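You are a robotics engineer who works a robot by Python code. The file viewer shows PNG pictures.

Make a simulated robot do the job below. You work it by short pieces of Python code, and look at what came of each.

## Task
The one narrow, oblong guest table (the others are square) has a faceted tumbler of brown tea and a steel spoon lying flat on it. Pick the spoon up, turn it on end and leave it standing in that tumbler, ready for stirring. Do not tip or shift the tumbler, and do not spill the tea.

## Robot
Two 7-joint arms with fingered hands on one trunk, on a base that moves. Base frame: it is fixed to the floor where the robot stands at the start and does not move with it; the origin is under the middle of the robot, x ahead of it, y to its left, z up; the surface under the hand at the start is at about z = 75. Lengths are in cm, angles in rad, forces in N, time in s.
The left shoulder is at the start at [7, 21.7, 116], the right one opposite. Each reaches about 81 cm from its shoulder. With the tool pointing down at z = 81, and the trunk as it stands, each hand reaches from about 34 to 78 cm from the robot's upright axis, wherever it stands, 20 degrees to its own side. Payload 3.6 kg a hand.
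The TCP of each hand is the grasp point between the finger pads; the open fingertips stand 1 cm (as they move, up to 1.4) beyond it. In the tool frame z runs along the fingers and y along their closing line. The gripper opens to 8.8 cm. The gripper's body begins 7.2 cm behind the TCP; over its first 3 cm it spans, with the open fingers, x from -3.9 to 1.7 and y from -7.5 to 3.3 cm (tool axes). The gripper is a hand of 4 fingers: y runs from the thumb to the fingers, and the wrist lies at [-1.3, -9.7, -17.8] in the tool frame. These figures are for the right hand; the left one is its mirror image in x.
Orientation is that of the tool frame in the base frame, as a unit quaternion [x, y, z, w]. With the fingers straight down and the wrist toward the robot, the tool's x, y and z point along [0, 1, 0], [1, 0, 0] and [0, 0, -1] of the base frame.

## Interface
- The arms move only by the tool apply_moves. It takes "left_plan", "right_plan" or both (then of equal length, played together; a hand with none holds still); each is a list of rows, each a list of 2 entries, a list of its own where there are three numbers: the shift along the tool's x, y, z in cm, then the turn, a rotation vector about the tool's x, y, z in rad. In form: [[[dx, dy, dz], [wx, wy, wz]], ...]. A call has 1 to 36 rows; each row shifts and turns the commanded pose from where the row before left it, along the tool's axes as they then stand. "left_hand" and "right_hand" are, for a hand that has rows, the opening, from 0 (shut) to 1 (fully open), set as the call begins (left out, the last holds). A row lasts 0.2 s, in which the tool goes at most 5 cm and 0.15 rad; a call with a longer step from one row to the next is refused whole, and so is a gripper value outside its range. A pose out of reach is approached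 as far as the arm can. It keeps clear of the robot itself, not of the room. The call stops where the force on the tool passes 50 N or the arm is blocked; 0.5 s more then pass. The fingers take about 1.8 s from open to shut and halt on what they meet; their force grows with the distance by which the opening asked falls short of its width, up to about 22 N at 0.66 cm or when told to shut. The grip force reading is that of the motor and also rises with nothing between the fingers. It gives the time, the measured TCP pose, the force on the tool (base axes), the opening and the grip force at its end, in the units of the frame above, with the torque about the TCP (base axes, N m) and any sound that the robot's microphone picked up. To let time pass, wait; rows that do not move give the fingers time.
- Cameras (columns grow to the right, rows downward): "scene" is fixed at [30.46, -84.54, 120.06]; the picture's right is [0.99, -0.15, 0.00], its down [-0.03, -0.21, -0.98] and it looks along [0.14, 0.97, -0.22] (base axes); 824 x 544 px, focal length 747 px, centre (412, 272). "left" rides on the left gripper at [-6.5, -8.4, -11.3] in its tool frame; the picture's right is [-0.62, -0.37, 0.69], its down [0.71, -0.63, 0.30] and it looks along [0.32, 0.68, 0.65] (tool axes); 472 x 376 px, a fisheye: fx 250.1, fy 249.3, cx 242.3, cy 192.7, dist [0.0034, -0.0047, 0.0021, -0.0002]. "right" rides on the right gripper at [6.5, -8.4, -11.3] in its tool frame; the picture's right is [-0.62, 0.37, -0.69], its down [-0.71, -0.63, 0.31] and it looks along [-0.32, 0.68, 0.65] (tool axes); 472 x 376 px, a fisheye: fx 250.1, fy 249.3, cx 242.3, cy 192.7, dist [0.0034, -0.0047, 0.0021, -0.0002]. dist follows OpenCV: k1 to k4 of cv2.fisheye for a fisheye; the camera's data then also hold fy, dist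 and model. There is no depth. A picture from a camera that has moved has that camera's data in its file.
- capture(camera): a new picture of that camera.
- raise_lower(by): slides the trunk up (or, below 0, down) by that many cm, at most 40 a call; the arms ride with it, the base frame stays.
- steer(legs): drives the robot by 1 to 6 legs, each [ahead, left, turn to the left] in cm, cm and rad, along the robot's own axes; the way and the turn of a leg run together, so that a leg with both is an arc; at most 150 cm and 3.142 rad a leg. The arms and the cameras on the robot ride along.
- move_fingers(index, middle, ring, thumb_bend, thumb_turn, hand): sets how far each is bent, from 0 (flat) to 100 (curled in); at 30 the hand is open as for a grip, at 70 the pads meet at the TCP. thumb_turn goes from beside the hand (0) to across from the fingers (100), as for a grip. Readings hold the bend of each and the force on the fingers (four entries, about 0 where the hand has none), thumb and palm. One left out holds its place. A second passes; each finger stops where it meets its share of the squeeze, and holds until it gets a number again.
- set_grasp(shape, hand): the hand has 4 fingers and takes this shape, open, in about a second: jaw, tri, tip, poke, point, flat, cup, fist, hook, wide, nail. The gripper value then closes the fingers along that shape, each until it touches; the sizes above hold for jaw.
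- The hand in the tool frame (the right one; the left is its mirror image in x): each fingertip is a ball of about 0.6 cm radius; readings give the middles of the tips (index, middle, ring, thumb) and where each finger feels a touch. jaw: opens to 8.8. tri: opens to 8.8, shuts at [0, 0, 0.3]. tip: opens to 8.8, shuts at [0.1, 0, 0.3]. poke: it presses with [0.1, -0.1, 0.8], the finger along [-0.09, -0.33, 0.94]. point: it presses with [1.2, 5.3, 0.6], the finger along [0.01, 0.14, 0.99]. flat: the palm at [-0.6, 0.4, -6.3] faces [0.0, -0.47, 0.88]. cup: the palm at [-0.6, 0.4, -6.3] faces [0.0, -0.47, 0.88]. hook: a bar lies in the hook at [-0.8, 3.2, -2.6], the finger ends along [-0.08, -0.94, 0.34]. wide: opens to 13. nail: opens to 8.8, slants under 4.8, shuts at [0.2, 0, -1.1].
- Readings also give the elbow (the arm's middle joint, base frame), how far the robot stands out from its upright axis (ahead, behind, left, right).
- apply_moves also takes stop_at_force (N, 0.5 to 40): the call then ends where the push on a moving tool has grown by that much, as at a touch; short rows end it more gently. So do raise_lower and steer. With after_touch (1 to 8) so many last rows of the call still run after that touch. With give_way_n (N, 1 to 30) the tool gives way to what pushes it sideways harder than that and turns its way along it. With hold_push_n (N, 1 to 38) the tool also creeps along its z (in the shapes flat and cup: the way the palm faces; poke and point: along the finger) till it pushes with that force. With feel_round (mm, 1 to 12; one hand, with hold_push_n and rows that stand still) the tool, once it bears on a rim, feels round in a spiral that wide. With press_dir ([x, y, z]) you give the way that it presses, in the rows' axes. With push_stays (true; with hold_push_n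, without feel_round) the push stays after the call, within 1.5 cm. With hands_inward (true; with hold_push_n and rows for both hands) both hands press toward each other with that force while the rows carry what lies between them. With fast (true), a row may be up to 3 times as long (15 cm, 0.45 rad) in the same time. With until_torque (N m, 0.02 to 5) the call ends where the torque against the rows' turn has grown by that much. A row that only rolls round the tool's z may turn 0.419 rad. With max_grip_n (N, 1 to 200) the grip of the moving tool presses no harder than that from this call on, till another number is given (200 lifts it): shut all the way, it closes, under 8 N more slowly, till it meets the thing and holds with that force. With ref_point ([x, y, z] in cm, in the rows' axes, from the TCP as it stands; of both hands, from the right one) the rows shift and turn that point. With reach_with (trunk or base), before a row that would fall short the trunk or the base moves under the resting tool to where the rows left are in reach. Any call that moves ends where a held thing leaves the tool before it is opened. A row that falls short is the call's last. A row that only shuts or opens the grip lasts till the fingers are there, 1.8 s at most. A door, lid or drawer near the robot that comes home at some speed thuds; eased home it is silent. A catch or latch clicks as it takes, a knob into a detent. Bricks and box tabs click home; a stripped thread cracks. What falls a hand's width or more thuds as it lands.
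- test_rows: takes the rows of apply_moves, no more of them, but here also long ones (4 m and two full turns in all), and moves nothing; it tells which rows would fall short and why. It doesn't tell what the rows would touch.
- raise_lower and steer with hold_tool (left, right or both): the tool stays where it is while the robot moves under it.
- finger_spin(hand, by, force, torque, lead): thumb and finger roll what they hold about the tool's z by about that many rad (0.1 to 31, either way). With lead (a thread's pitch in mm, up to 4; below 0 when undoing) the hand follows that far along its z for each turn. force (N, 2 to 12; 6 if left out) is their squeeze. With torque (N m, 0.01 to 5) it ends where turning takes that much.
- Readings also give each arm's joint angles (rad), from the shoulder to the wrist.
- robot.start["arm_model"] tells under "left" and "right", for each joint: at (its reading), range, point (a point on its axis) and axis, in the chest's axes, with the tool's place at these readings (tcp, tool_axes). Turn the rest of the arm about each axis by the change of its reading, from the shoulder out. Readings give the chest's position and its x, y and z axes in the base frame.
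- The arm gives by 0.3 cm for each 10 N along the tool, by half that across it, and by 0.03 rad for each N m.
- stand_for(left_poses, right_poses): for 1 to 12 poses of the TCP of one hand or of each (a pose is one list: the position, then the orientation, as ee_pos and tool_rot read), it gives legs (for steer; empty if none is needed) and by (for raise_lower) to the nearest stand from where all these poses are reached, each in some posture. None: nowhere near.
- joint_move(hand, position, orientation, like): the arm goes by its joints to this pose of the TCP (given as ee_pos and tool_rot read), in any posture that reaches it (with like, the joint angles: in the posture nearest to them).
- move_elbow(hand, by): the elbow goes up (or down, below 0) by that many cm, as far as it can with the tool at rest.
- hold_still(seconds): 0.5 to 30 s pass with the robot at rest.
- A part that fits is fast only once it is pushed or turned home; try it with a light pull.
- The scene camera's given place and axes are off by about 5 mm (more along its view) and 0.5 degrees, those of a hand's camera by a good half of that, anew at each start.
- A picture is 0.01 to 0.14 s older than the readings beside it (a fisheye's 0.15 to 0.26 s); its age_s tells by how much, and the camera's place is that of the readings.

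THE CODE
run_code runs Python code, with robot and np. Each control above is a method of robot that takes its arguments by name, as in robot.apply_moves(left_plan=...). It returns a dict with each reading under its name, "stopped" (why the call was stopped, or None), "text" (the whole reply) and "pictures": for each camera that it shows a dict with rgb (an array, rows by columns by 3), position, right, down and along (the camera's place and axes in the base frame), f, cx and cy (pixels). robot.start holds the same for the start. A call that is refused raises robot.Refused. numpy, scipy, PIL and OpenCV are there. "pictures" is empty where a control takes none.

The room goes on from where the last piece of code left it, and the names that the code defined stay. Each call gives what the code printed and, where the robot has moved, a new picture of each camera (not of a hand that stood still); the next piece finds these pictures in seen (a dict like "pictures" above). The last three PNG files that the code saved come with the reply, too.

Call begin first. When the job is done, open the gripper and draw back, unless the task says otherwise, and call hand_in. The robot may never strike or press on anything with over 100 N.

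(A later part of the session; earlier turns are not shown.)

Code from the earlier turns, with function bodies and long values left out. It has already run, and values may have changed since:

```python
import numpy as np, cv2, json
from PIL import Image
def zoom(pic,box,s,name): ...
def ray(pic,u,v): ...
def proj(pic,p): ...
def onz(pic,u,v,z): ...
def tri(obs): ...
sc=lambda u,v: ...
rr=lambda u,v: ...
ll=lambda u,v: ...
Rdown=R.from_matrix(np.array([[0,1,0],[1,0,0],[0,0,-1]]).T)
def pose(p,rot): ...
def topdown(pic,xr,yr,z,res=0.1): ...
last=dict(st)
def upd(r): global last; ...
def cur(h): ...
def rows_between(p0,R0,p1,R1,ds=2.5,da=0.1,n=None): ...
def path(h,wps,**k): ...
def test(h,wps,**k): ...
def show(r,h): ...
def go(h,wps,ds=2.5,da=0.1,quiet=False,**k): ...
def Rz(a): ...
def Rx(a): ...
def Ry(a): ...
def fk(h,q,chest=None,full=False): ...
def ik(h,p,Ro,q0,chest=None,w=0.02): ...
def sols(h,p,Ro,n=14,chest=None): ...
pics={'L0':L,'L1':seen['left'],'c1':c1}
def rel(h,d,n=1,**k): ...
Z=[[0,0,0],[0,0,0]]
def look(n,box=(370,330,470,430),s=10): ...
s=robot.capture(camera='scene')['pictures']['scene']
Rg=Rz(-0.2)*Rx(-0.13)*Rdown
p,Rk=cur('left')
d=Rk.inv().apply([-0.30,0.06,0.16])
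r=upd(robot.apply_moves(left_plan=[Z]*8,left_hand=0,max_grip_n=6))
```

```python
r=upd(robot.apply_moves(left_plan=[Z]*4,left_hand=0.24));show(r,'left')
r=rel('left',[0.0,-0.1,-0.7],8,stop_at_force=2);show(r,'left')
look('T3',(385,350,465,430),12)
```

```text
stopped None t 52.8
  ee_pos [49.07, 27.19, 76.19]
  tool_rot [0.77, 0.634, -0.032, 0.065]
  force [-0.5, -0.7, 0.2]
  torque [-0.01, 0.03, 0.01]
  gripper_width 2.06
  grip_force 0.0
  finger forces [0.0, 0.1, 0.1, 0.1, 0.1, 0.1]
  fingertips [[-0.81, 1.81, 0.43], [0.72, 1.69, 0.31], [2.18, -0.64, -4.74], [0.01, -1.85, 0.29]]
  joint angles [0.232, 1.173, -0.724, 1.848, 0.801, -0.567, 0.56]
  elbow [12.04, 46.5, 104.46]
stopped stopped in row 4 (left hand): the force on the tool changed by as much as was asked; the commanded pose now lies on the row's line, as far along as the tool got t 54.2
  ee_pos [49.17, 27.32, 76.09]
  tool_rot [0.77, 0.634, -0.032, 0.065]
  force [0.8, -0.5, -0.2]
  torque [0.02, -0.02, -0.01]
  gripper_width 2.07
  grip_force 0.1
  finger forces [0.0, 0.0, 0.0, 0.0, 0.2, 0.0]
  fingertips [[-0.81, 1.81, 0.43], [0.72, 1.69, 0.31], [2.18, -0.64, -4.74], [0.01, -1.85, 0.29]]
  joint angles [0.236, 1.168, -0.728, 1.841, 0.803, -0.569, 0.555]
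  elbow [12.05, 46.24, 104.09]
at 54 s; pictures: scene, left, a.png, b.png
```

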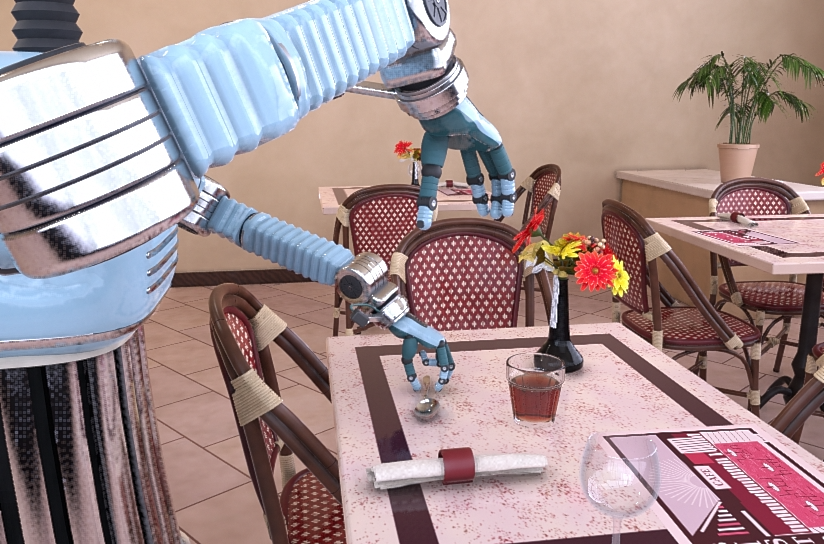

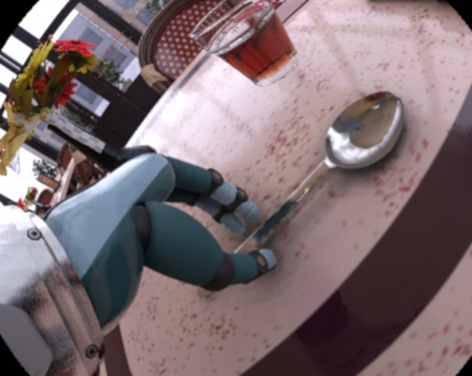

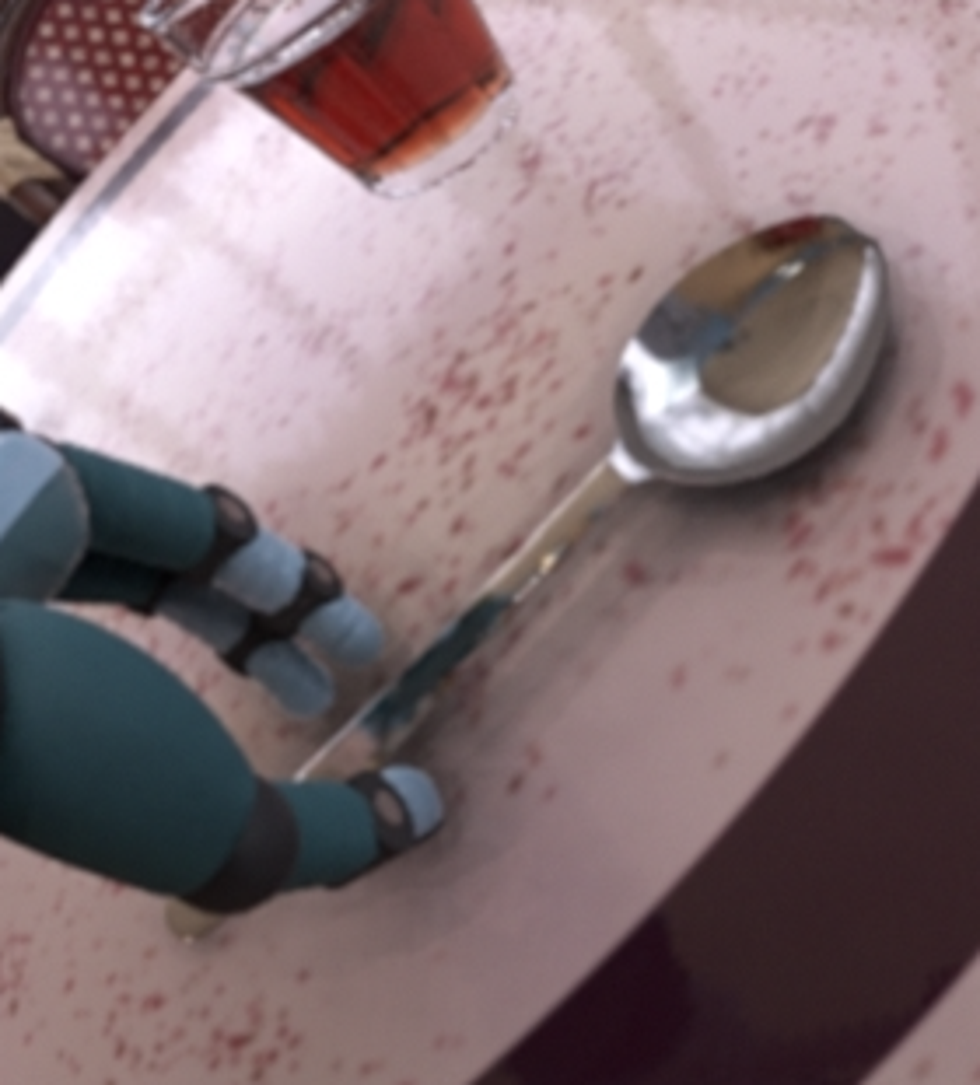

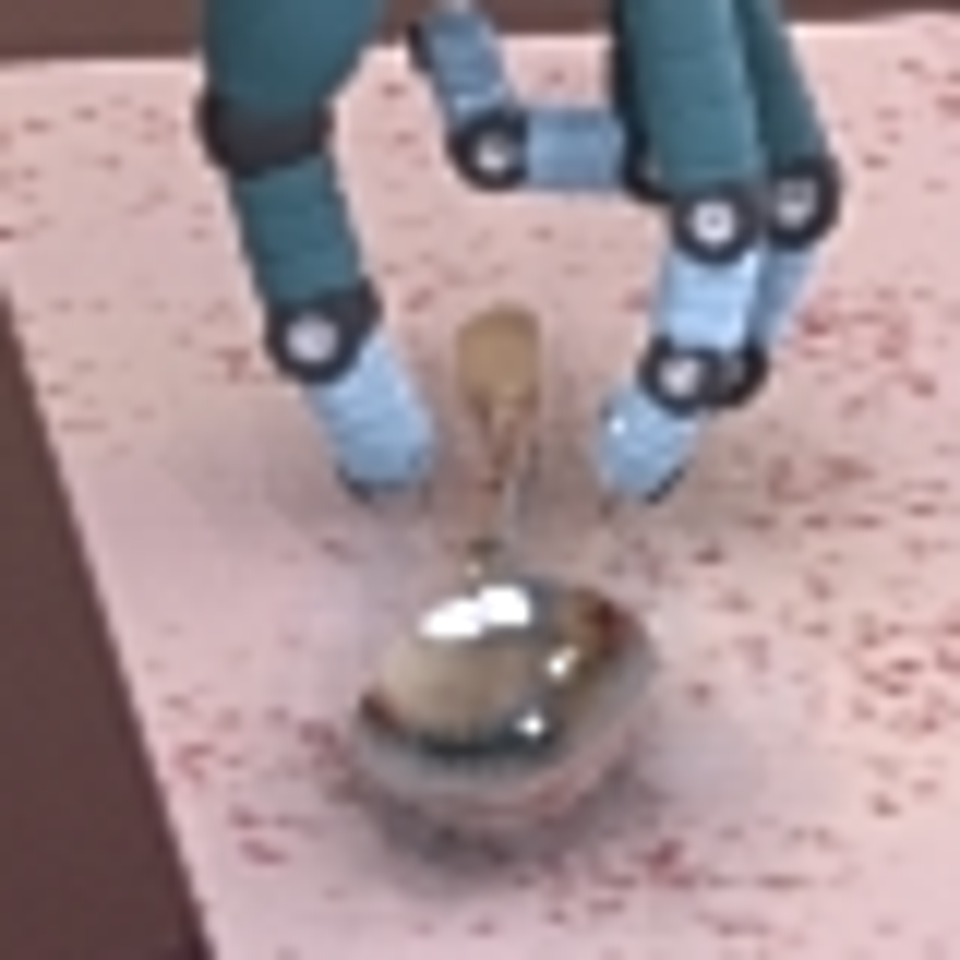

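```python
p,Rk=cur('left')
r=rel('left',[-0.33,-0.8,0.02],4);show(r,'left')
r=upd(robot.apply_moves(left_plan=[Z]*8,left_hand=0,max_grip_n=4,hold_push_n=1));show(r,'left');print(r.get('left_touch'),r.get('left_mean force'))
look('T4',(385,350,465,430),12)
```

```text
stopped None t 55.2
  ee_pos [48.73, 26.48, 76.24]
  tool_rot [0.77, 0.634, -0.031, 0.065]
  force [0.2, 0.2, -0.3]
  torque [0.02, 0.01, -0.01]
  gripper_width 2.07
  grip_force 0.1
  finger forces [0.0, 0.0, 0.0, 0.0, 0.1, 0.0]
  fingertips [[-0.81, 1.81, 0.43], [0.72, 1.69, 0.31], [2.18, -0.64, -4.74], [0.01, -1.85, 0.29]]
  joint angles [0.22, 1.164, -0.721, 1.864, 0.763, -0.579, 0.59]
  elbow [12.0, 46.41, 104.08]
stopped None t 59.2
  ee_pos [48.73, 26.5, 75.98]
  tool_rot [0.77, 0.633, -0.031, 0.066]
  force [-0.4, -0.2, 1.3]
  torque [-0.01, 0.04, 0.02]
  gripper_width 0.11
  grip_force 4.1
  finger forces [0.5, 0.9, 0.0, 0.0, 0.1, 0.1]
  fingertips [[-0.68, 0.23, 0.28], [0.84, 0.53, 0.17], [2.03, -0.49, -5.22], [0.0, -0.39, 0.18]]
  joint angles [0.22, 1.157, -0.723, 1.857, 0.759, -0.578, 0.588]
  elbow [11.94, 45.96, 103.9]
[[-0.82, 0.48, -1.04], [0.99, 0.17, 0.6], None, None] [0.08, -0.16, 1.23]
at 59 s; pictures: scene, left, a.png, b.png
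```

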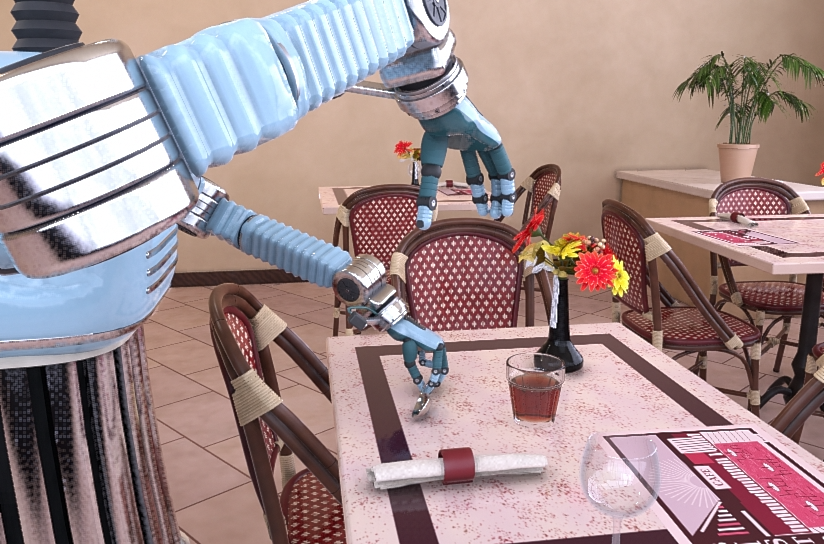

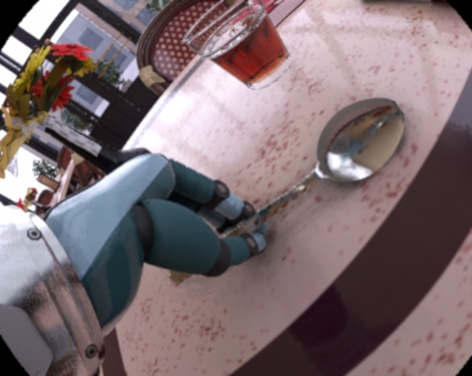

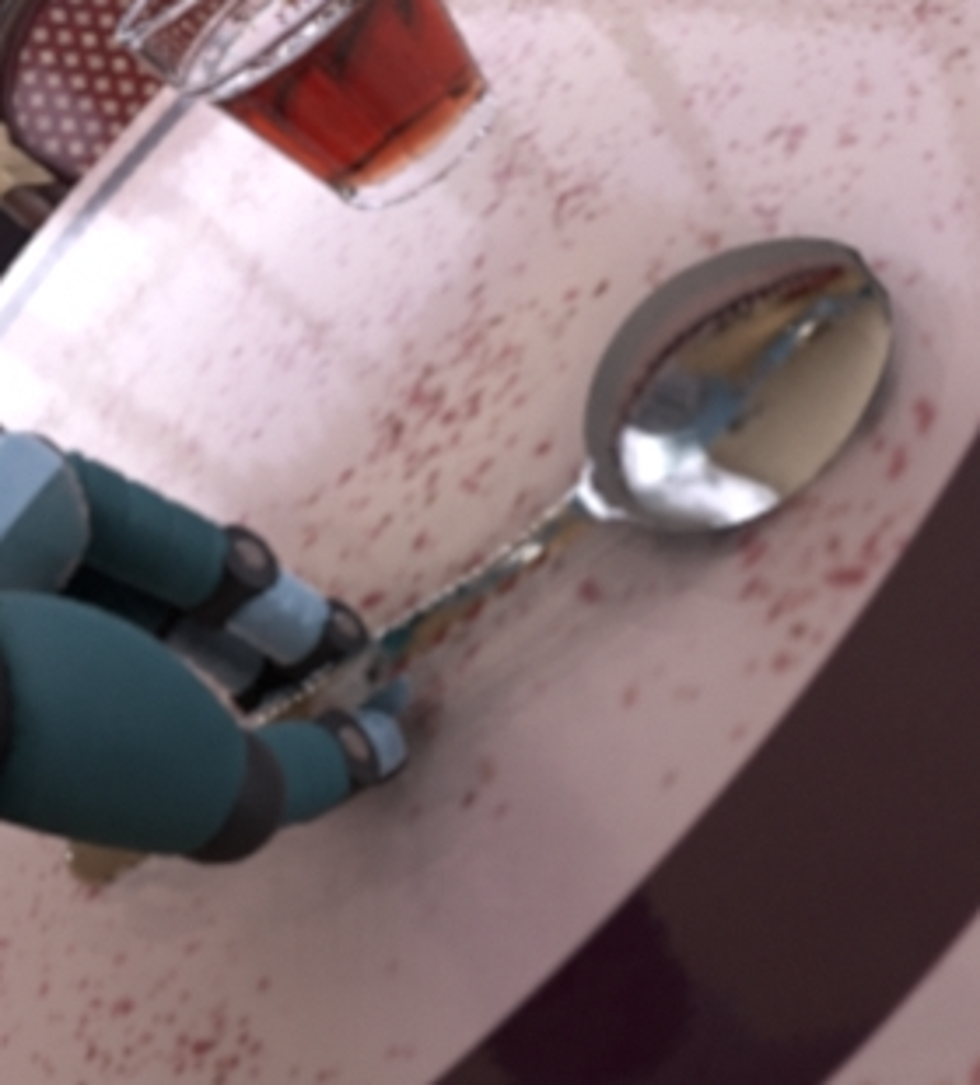

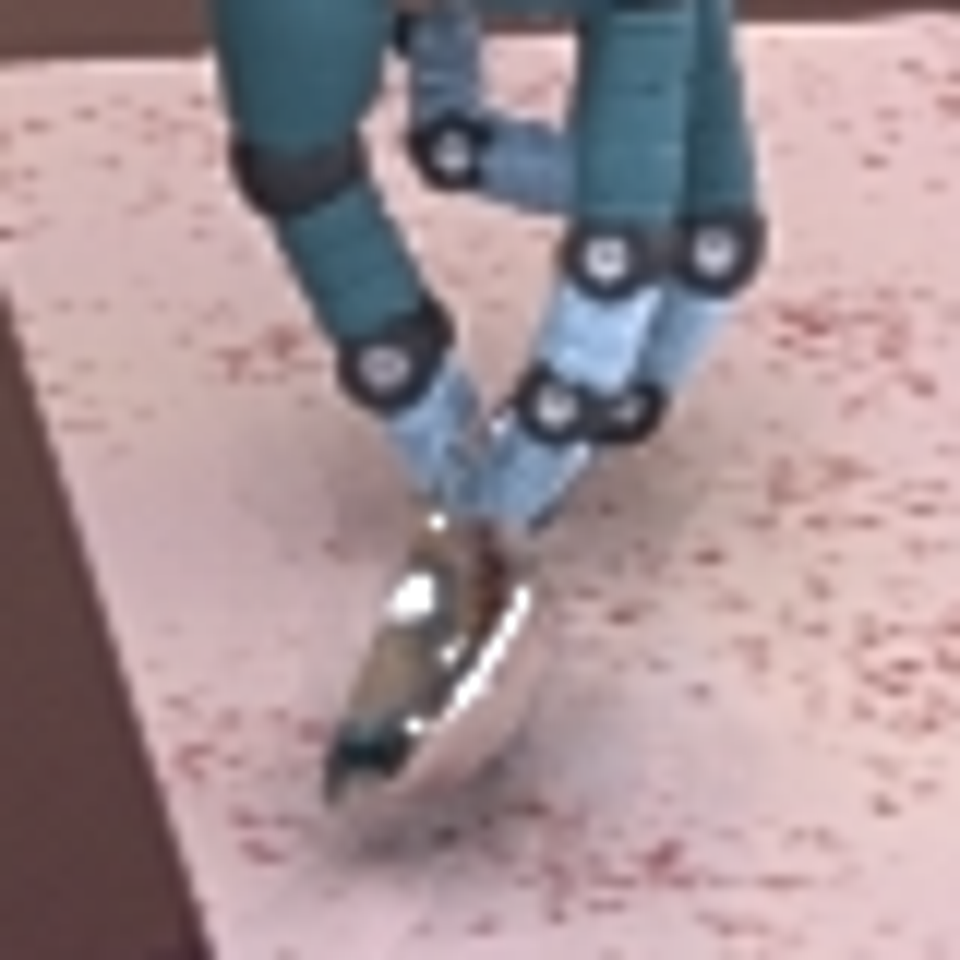

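```python
r=rel('left',[0,0,0.25],2)
r=upd(robot.apply_moves(left_plan=[Z]*4,left_hand=0.045));show(r,'left');print(r.get('left_touch'),r.get('left_mean force'))
look('T5',(385,350,465,430),12)
```

```text
stopped None t 61.0
  ee_pos [48.63, 26.42, 75.88]
  tool_rot [0.771, 0.633, -0.031, 0.066]
  force [-0.3, 0.2, -0.9]
  torque [-0.02, 0.02, 0.0]
  gripper_width 0.26
  grip_force 0.0
  finger forces [0.1, 0.0, 0.0, 0.0, 0.1, 0.0]
  fingertips [[-0.67, 0.48, 0.31], [0.84, 0.53, 0.17], [2.03, -0.49, -5.22], [0.0, -0.56, 0.23]]
  joint angles [0.22, 1.157, -0.721, 1.862, 0.757, -0.581, 0.592]
  elbow [11.94, 45.96, 103.9]
None [-0.04, -0.01, 0.17]
at 61 s; pictures: scene, a.png, b.png
```

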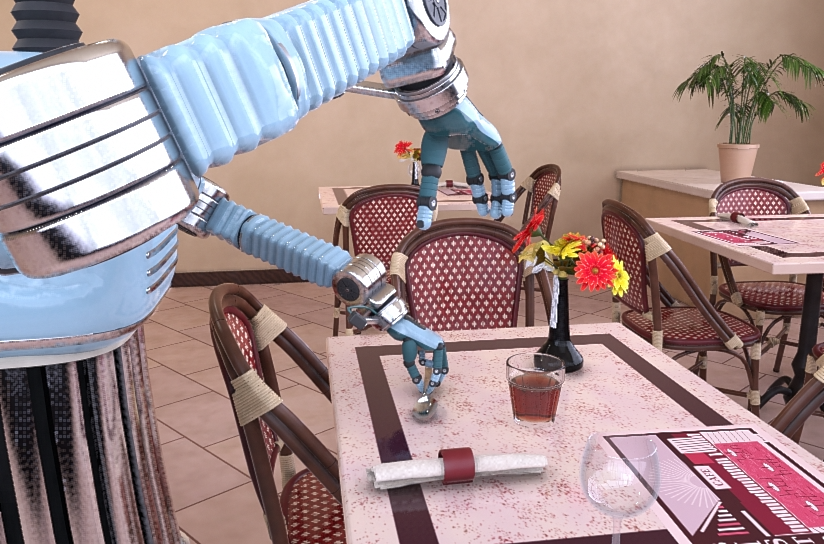

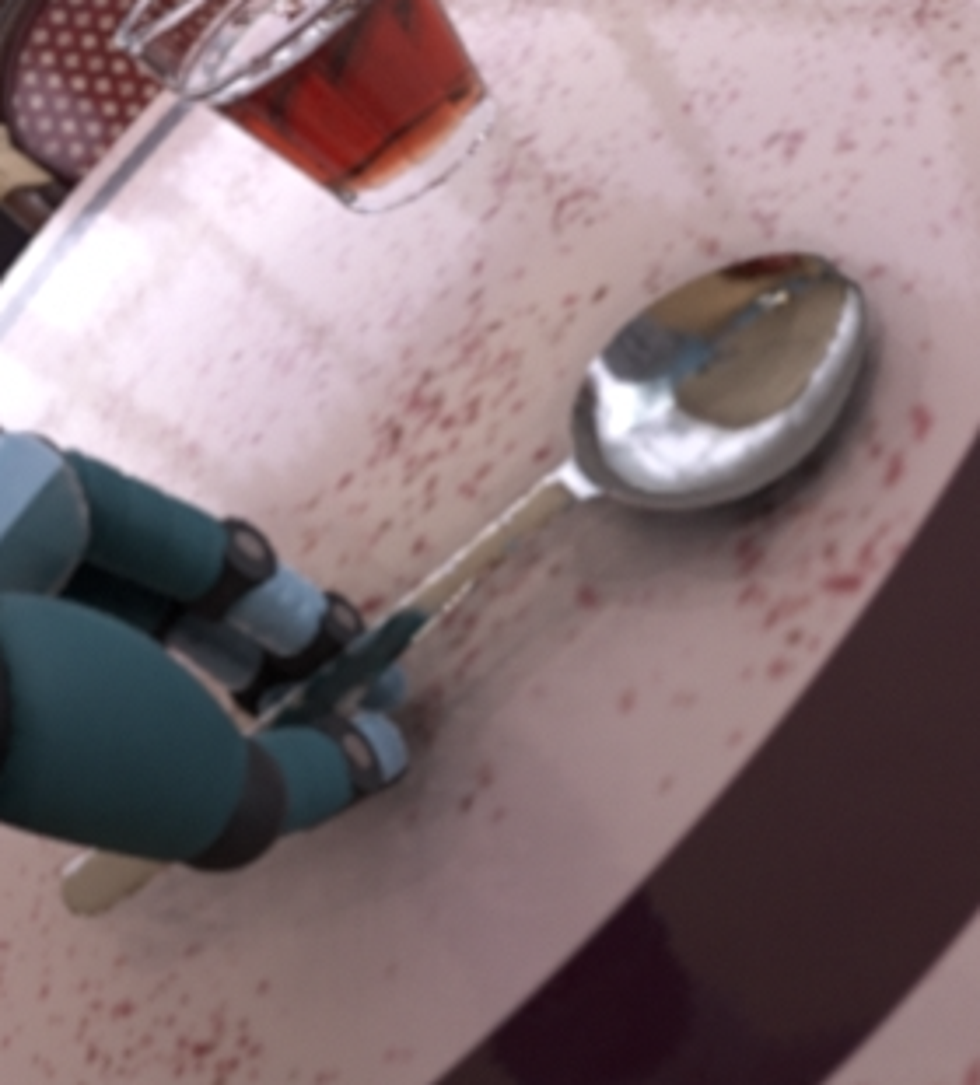

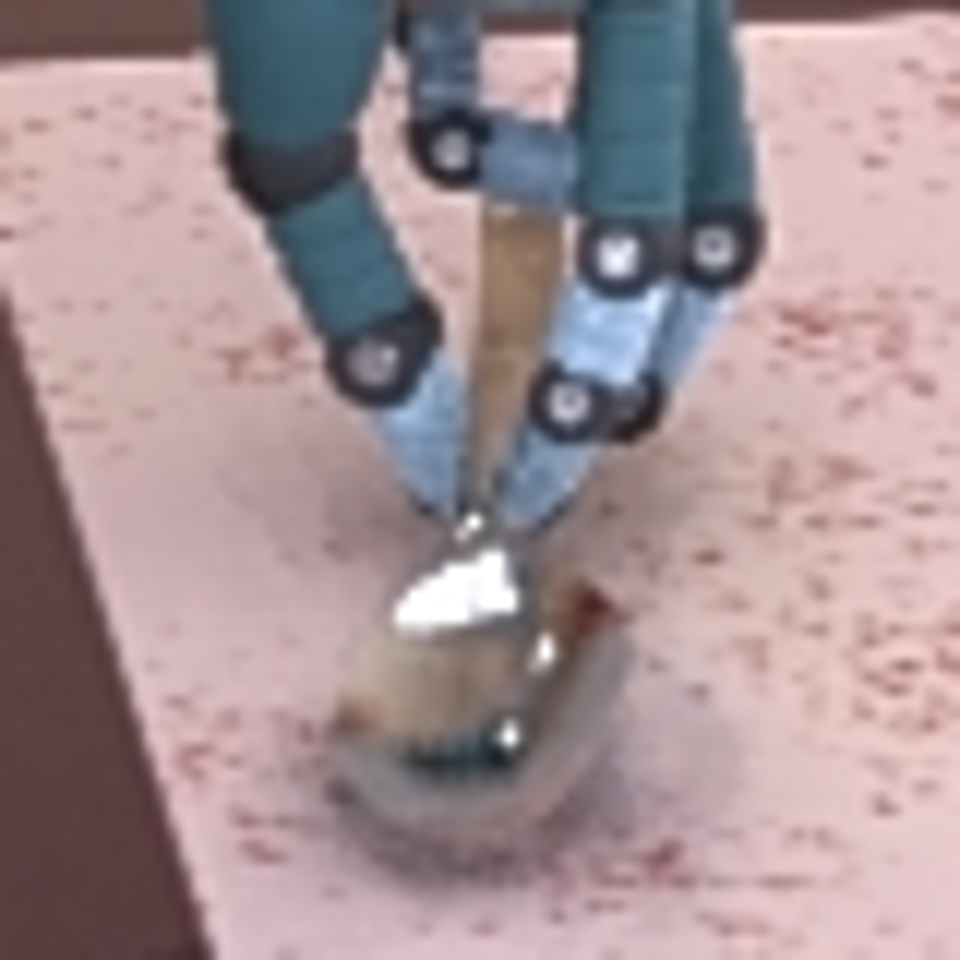

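```python
for o in (0.085,0.125,0.165,0.3):
    r=upd(robot.apply_moves(left_plan=[Z]*3,left_hand=o));print(r['left_gripper_width'],r['left_ee_pos'])
r=rel('left',[0,0,5],8)
r=go('left',[([54,32,83],Ry(0.25)*Rdown)],quiet=True)
pics['M1']=robot.capture(camera='left')['pictures']['left']
r=go('left',[([48,32,82],Rdown),([45,33,79],Rdown)],quiet=True)
pics['M2']=robot.capture(camera='left')['pictures']['left']
Image.fromarray(np.vstack([topdown(pics[k],(45,53),(12,36),75.0,0.02) for k in ('M1','M2')])).save('a.png')
s=robot.capture(camera='scene')['pictures']['scene']
zoom(s,(395,365,460,430),14,'b.png')
print(pics['M1']['position'],pics['M2']['position'])
```

```text
0.6 [48.63, 26.43, 75.88]
0.96 [48.63, 26.42, 75.88]
1.62 [48.64, 26.43, 75.92]
2.72 [48.73, 26.36, 76.17]
[48.63 25.59 96.46] [36.49 26.09 90.23]
at 70 s; pictures: scene, left, a.png, b.png
```

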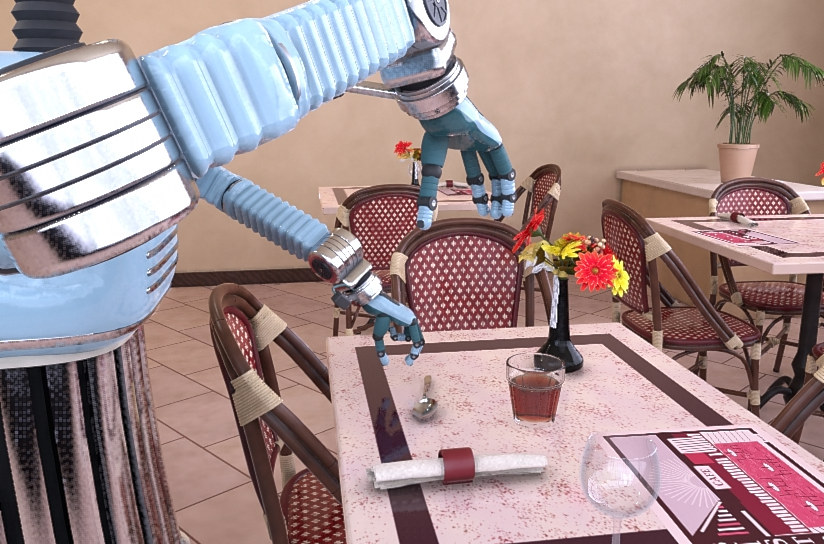

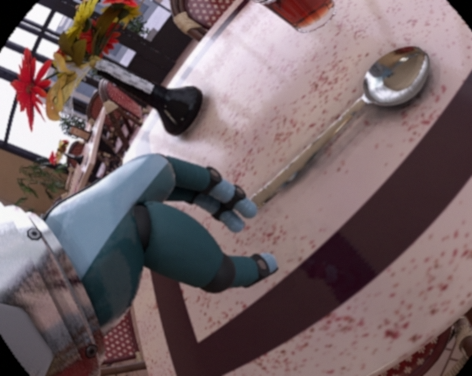

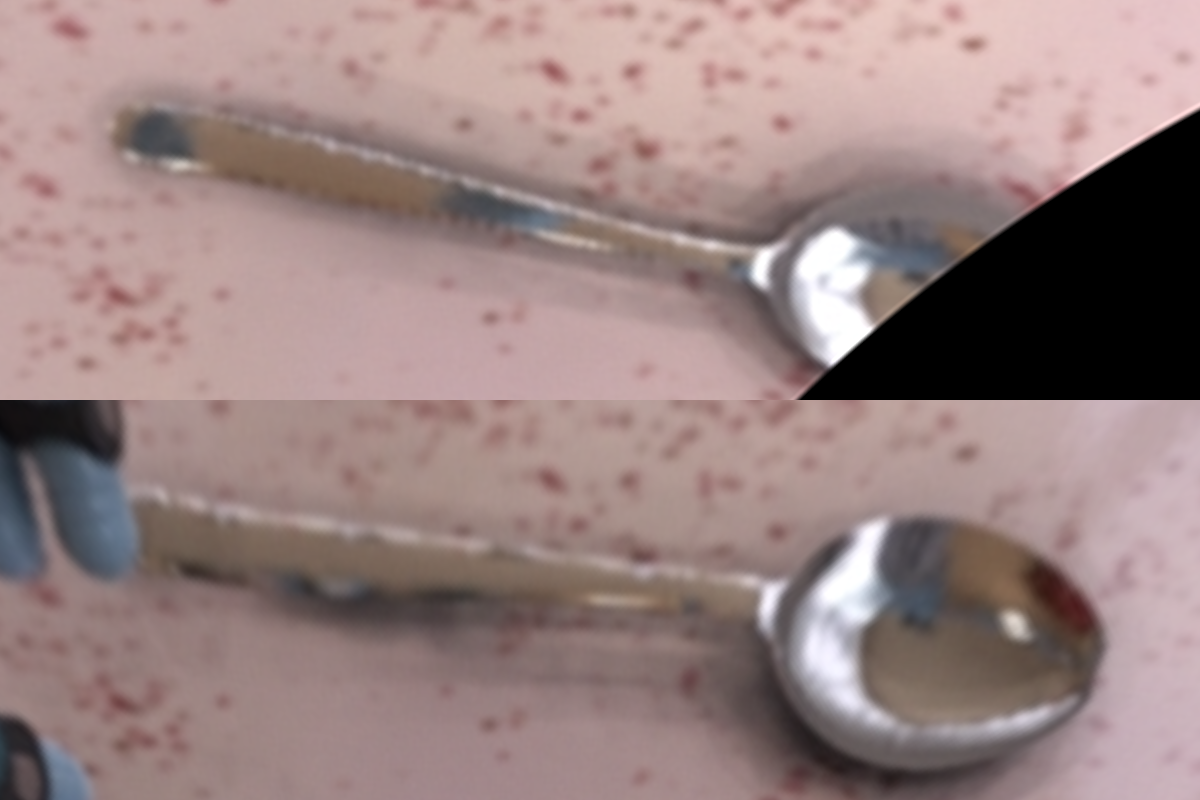

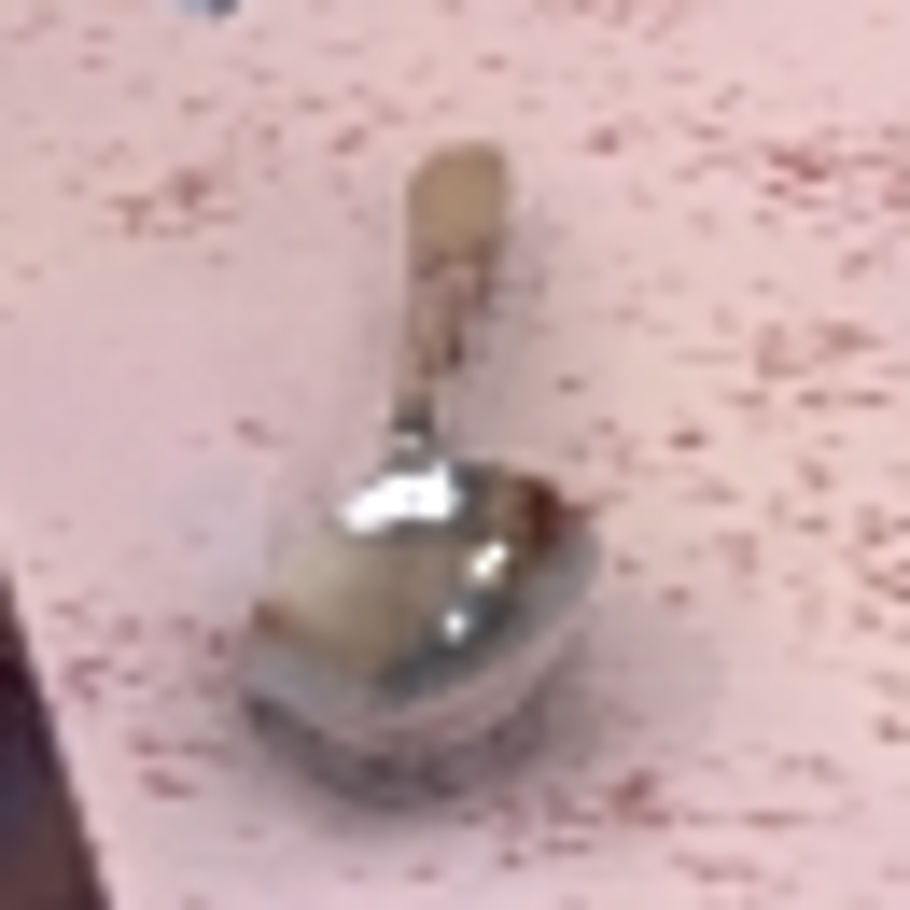

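```python
r=go('left',[([45,31,85],Rdown)],quiet=True)
robot.move_fingers(index=40,middle=40,hand='left')
ims=[]
def snap(box=(370,290,450,370),s=5):
    im=Image.fromarray(robot.capture(camera='scene')['pictures']['scene']['rgb']).crop(box)
    return np.array(im.resize((im.width*s,im.height*s),Image.BICUBIC))
for b in (50,60,70,76,82,90,100):
    r=upd(robot.move_fingers(thumb_bend=b,hand='left'));print('thumb',b,r['left_fingertips'][3],r['left_bend'])
    if b in(70,82,100): ims.append(snap((365,275,445,355)))
robot.move_fingers(thumb_bend=35,hand='left')
for b in (60,70,76,82,90):
    r=upd(robot.move_fingers(index=b,middle=b,hand='left'));print('fing',b,r['left_fingertips'][:2],r['left_bend'])
    if b in(70,76,82): ims.append(snap((365,275,445,355)))
Image.fromarray(np.vstack([np.hstack(ims[:3]),np.hstack(ims[3:])])).save('a.png')
r=upd(robot.move_fingers(index=50,middle=50,hand='left'))
```

```text
thumb 50 [0.03, -2.76, 0.3] [41.0, 45.0, 95.0, 48.0, 100.0]
thumb 60 [0.02, -1.83, 0.3] [40.0, 41.0, 95.0, 51.0, 100.0]
thumb 70 [-0.24, -0.51, 0.09] [38.0, 40.0, 95.0, 69.0, 100.0]
thumb 76 [-0.3, 0.46, -0.2] [41.0, 40.0, 95.0, 76.0, 100.0]
thumb 82 [-0.41, 1.02, -0.51] [41.0, 40.0, 95.0, 83.0, 100.0]
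thumb 90 [-0.61, 2.18, -1.49] [41.0, 40.0, 95.0, 88.0, 100.0]
thumb 100 [-0.89, 2.84, -2.3] [41.0, 40.0, 95.0, 96.0, 100.0]
fing 60 [[-0.54, 3.03, 0.3], [0.98, 2.97, 0.39]] [48.0, 48.0, 95.0, 68.0, 100.0]
fing 70 [[-0.72, 2.58, 0.39], [1.08, 2.51, 0.44]] [51.0, 51.0, 95.0, 36.0, 100.0]
fing 76 [[-0.78, 1.58, 0.31], [0.96, 1.5, 0.25]] [62.0, 62.0, 95.0, 36.0, 100.0]
fing 82 [[-0.58, 0.5, -0.13], [0.96, 0.45, -0.14]] [72.0, 72.0, 95.0, 34.0, 100.0]
fing 90 [[-0.41, -0.73, -0.74], [0.73, -0.55, -0.63]] [77.0, 76.0, 95.0, 34.0, 100.0]
at 89 s; pictures: scene, left, a.png
```

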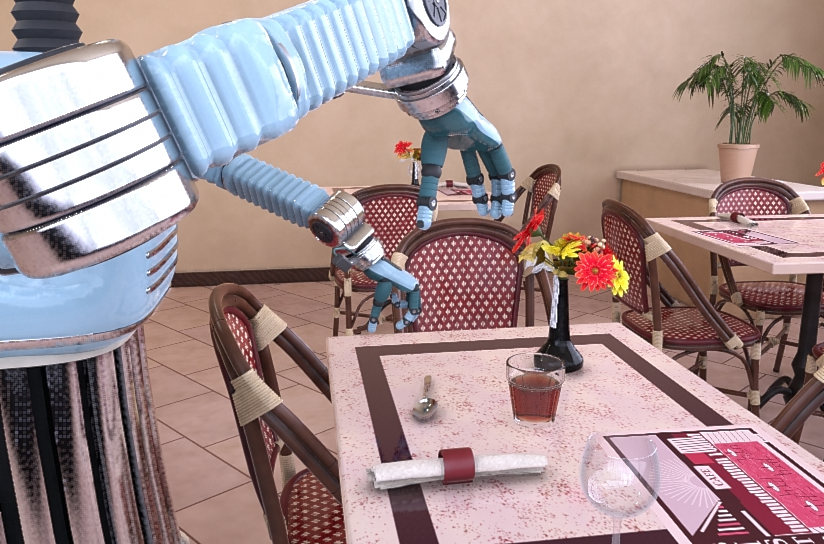

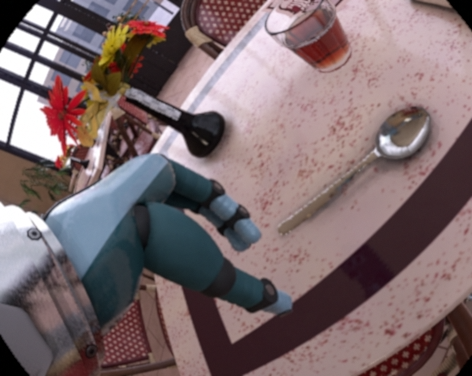

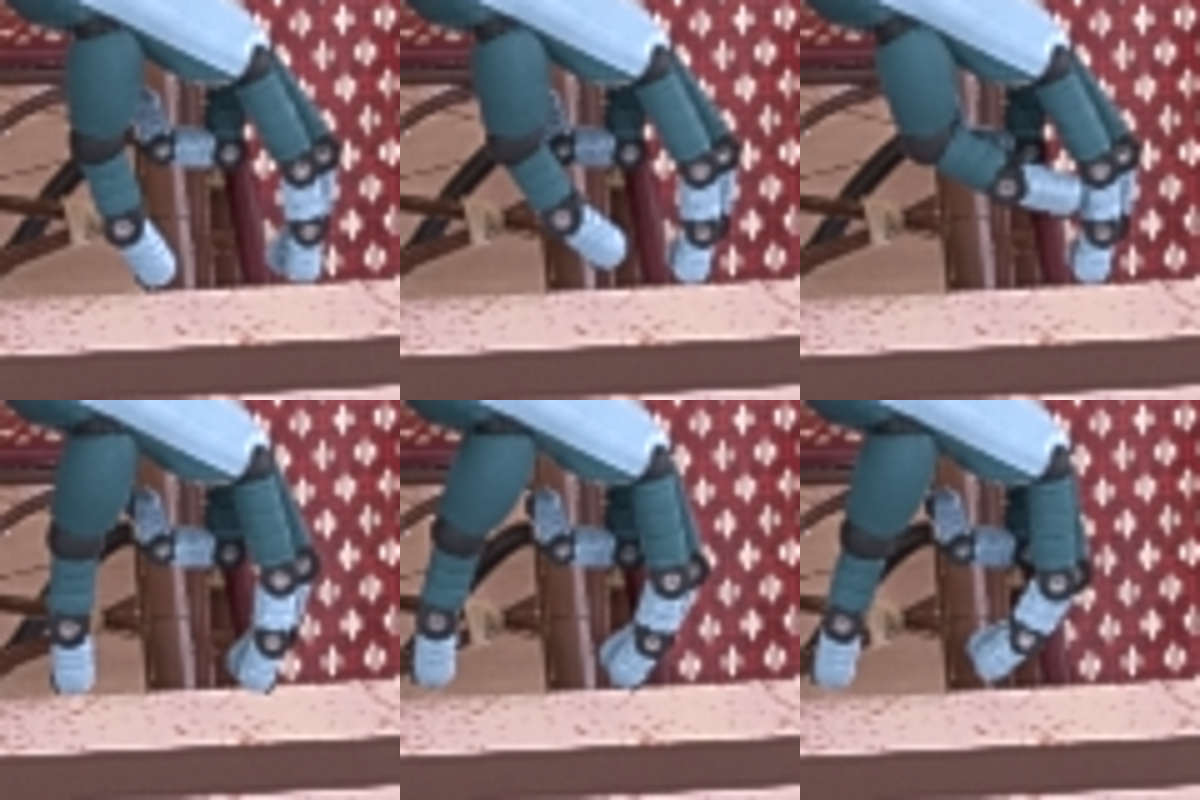

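```python
for i in range(2): r=upd(robot.move_fingers(index=68,middle=68,thumb_bend=52,hand='left'))
print(r['left_fingertips'],r['left_bend'])
yaw=-0.235
av=np.array([-np.sin(yaw),np.cos(yaw),0]);bv=np.array([np.cos(yaw),np.sin(yaw),0]);H=np.array([48.85,26.7,74.95])
def Ral(al): return Rz(yaw)*Rx(-0.05)*Rdown*Rx(np.radians(al))
def Ftool(): return np.mean(last['left_fingertips'][:2],0)
def tips():
    p,Rk=cur('left');T=p+Rk.apply(np.array(last['left_fingertips']))-H
    return np.c_[T@av,T@bv,T[:,2]].round(2)[[0,1,3]].tolist()
def Fpose(b,h,al,a=0.1):
    return H+a*av+b*bv+[0,0,h]-Ral(al).apply(Ftool()),Ral(al)
r=go('left',[Fpose(1.6,5,12)],quiet=True)
r=go('left',[Fpose(1.6,1.6,12)],ds=0.8,quiet=True,stop_at_force=3);print(tips())
r=go('left',[Fpose(1.5,1.0,12)],ds=0.2,quiet=True,stop_at_force=3);print(tips(),r['stopped'])
look('U0',(385,350,465,430),12)
```

```text
[[-0.4, 0.07, -0.2], [0.69, 0.85, 0.34], [2.07, -0.65, -4.63], [0.09, -2.77, 0.29]] [73.0, 68.0, 95.0, 52.0, 100.0]
[[-0.6, 1.23, 1.93], [0.45, 1.88, 1.19], [-0.11, -1.65, 2.01]]
[[-0.42, 1.24, 1.38], [0.64, 1.89, 0.64], [0.07, -1.64, 1.46]] None
at 96 s; pictures: scene, left, a.png, b.png
```

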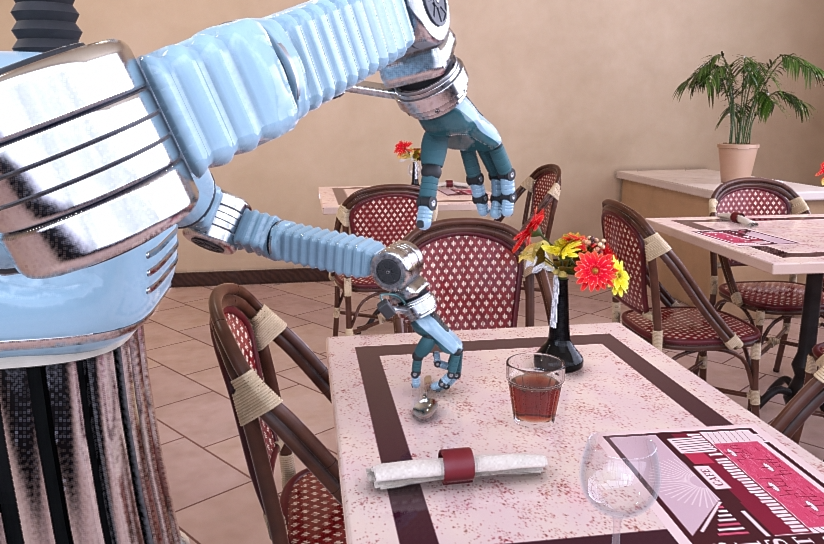

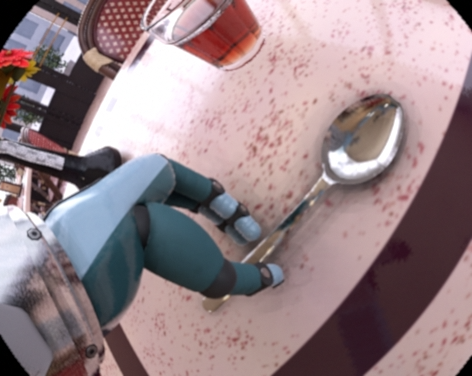

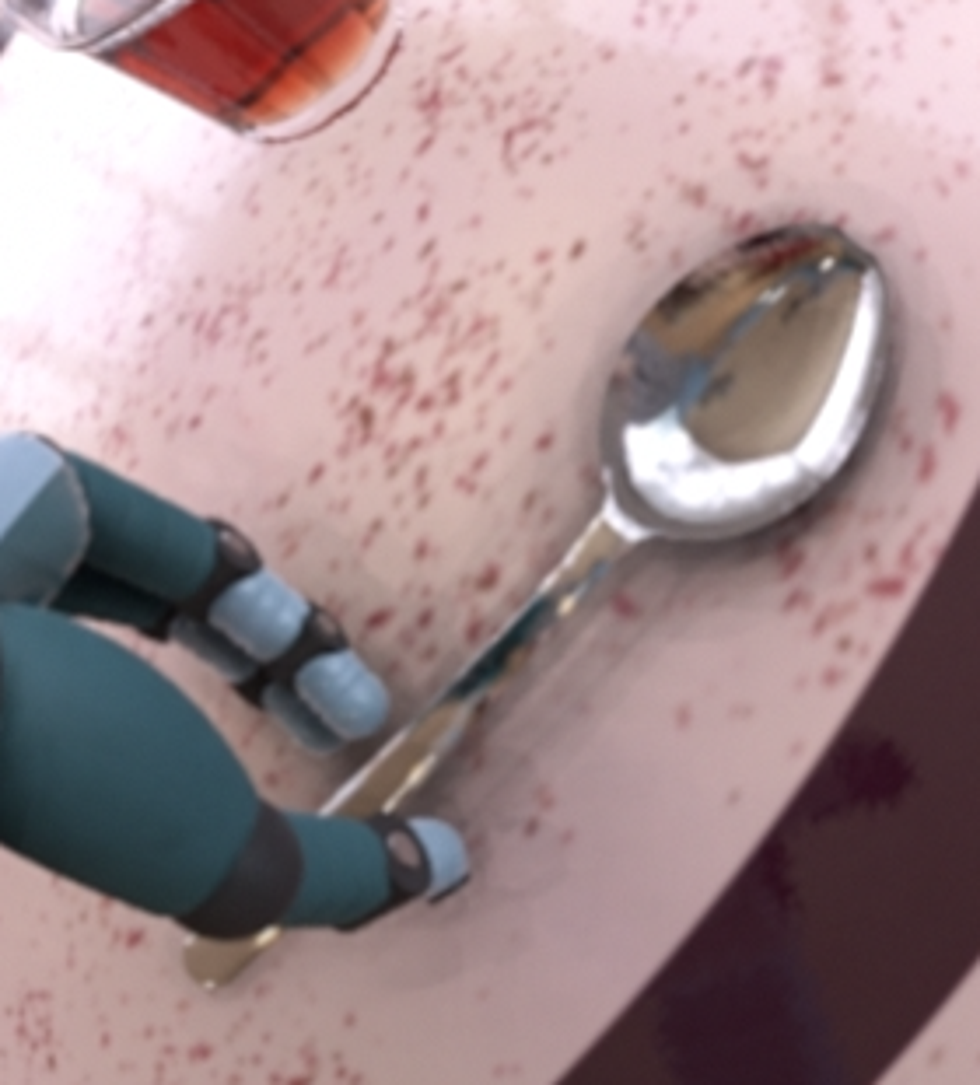

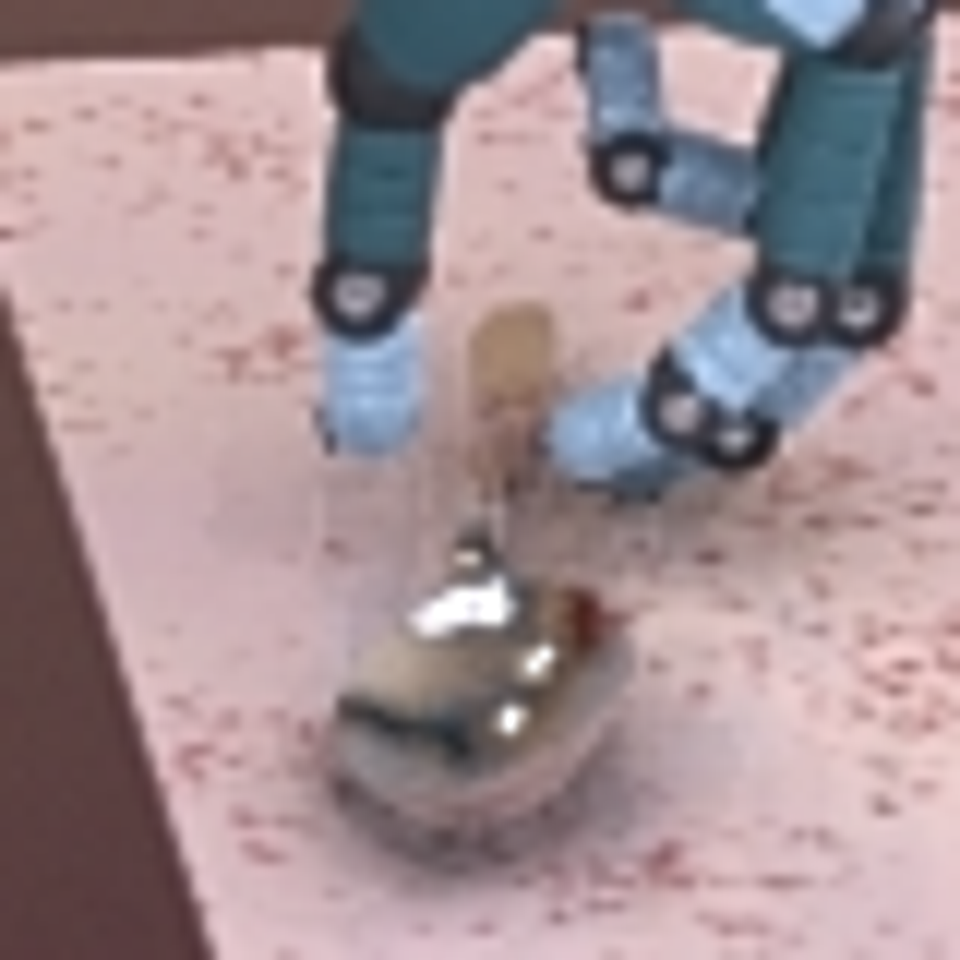

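```python
r=rel('left',[0,0,2.5],4)
r=upd(robot.apply_moves(left_plan=[Z]*6,left_hand=0.5));print(r['left_fingertips'])
r=upd(robot.apply_moves(left_plan=[Z]*8,left_hand=0.08));print(r['left_fingertips'],r['left_bend'])
r=upd(robot.move_fingers(thumb_bend=54,hand='left'));print(r['left_fingertips'],r['left_bend'])
r=upd(robot.hold_still(seconds=1));print(r['left_fingertips'],r['left_bend'])
r=go('left',[Fpose(1.5,1.6,12)],ds=0.8,quiet=True,stop_at_force=3);print(tips())
r=go('left',[Fpose(1.4,0.9,12)],ds=0.2,quiet=True,stop_at_force=3);print(tips(),r['stopped'])
look('U0',(385,350,465,430),12)
```

```text
[[-0.68, 2.79, 0.26], [0.71, 2.86, 0.38], [2.07, -0.65, -4.63], [0.1, -2.86, 0.29]]
[[-0.67, 0.88, 0.28], [0.71, 1.04, 0.34], [2.13, -0.64, -4.73], [0.03, -1.02, 0.29]] [67.0, 67.0, 95.0, 67.0, 100.0]
[[-0.67, 0.88, 0.28], [0.71, 1.04, 0.34], [2.13, -0.64, -4.73], [0.22, -2.27, 0.36]] [67.0, 67.0, 95.0, 60.0, 100.0]
[[-0.67, 0.88, 0.28], [0.71, 1.04, 0.34], [2.13, -0.64, -4.73], [0.23, -2.53, 0.29]] [67.0, 67.0, 95.0, 58.0, 100.0]
[[-0.73, 1.2, 1.73], [0.65, 1.35, 1.57], [0.2, -2.14, 2.38]]
[[-0.44, 1.35, 0.8], [0.94, 1.49, 0.64], [0.49, -1.99, 1.45]] None
at 107 s; pictures: scene, left, a.png, b.png
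```

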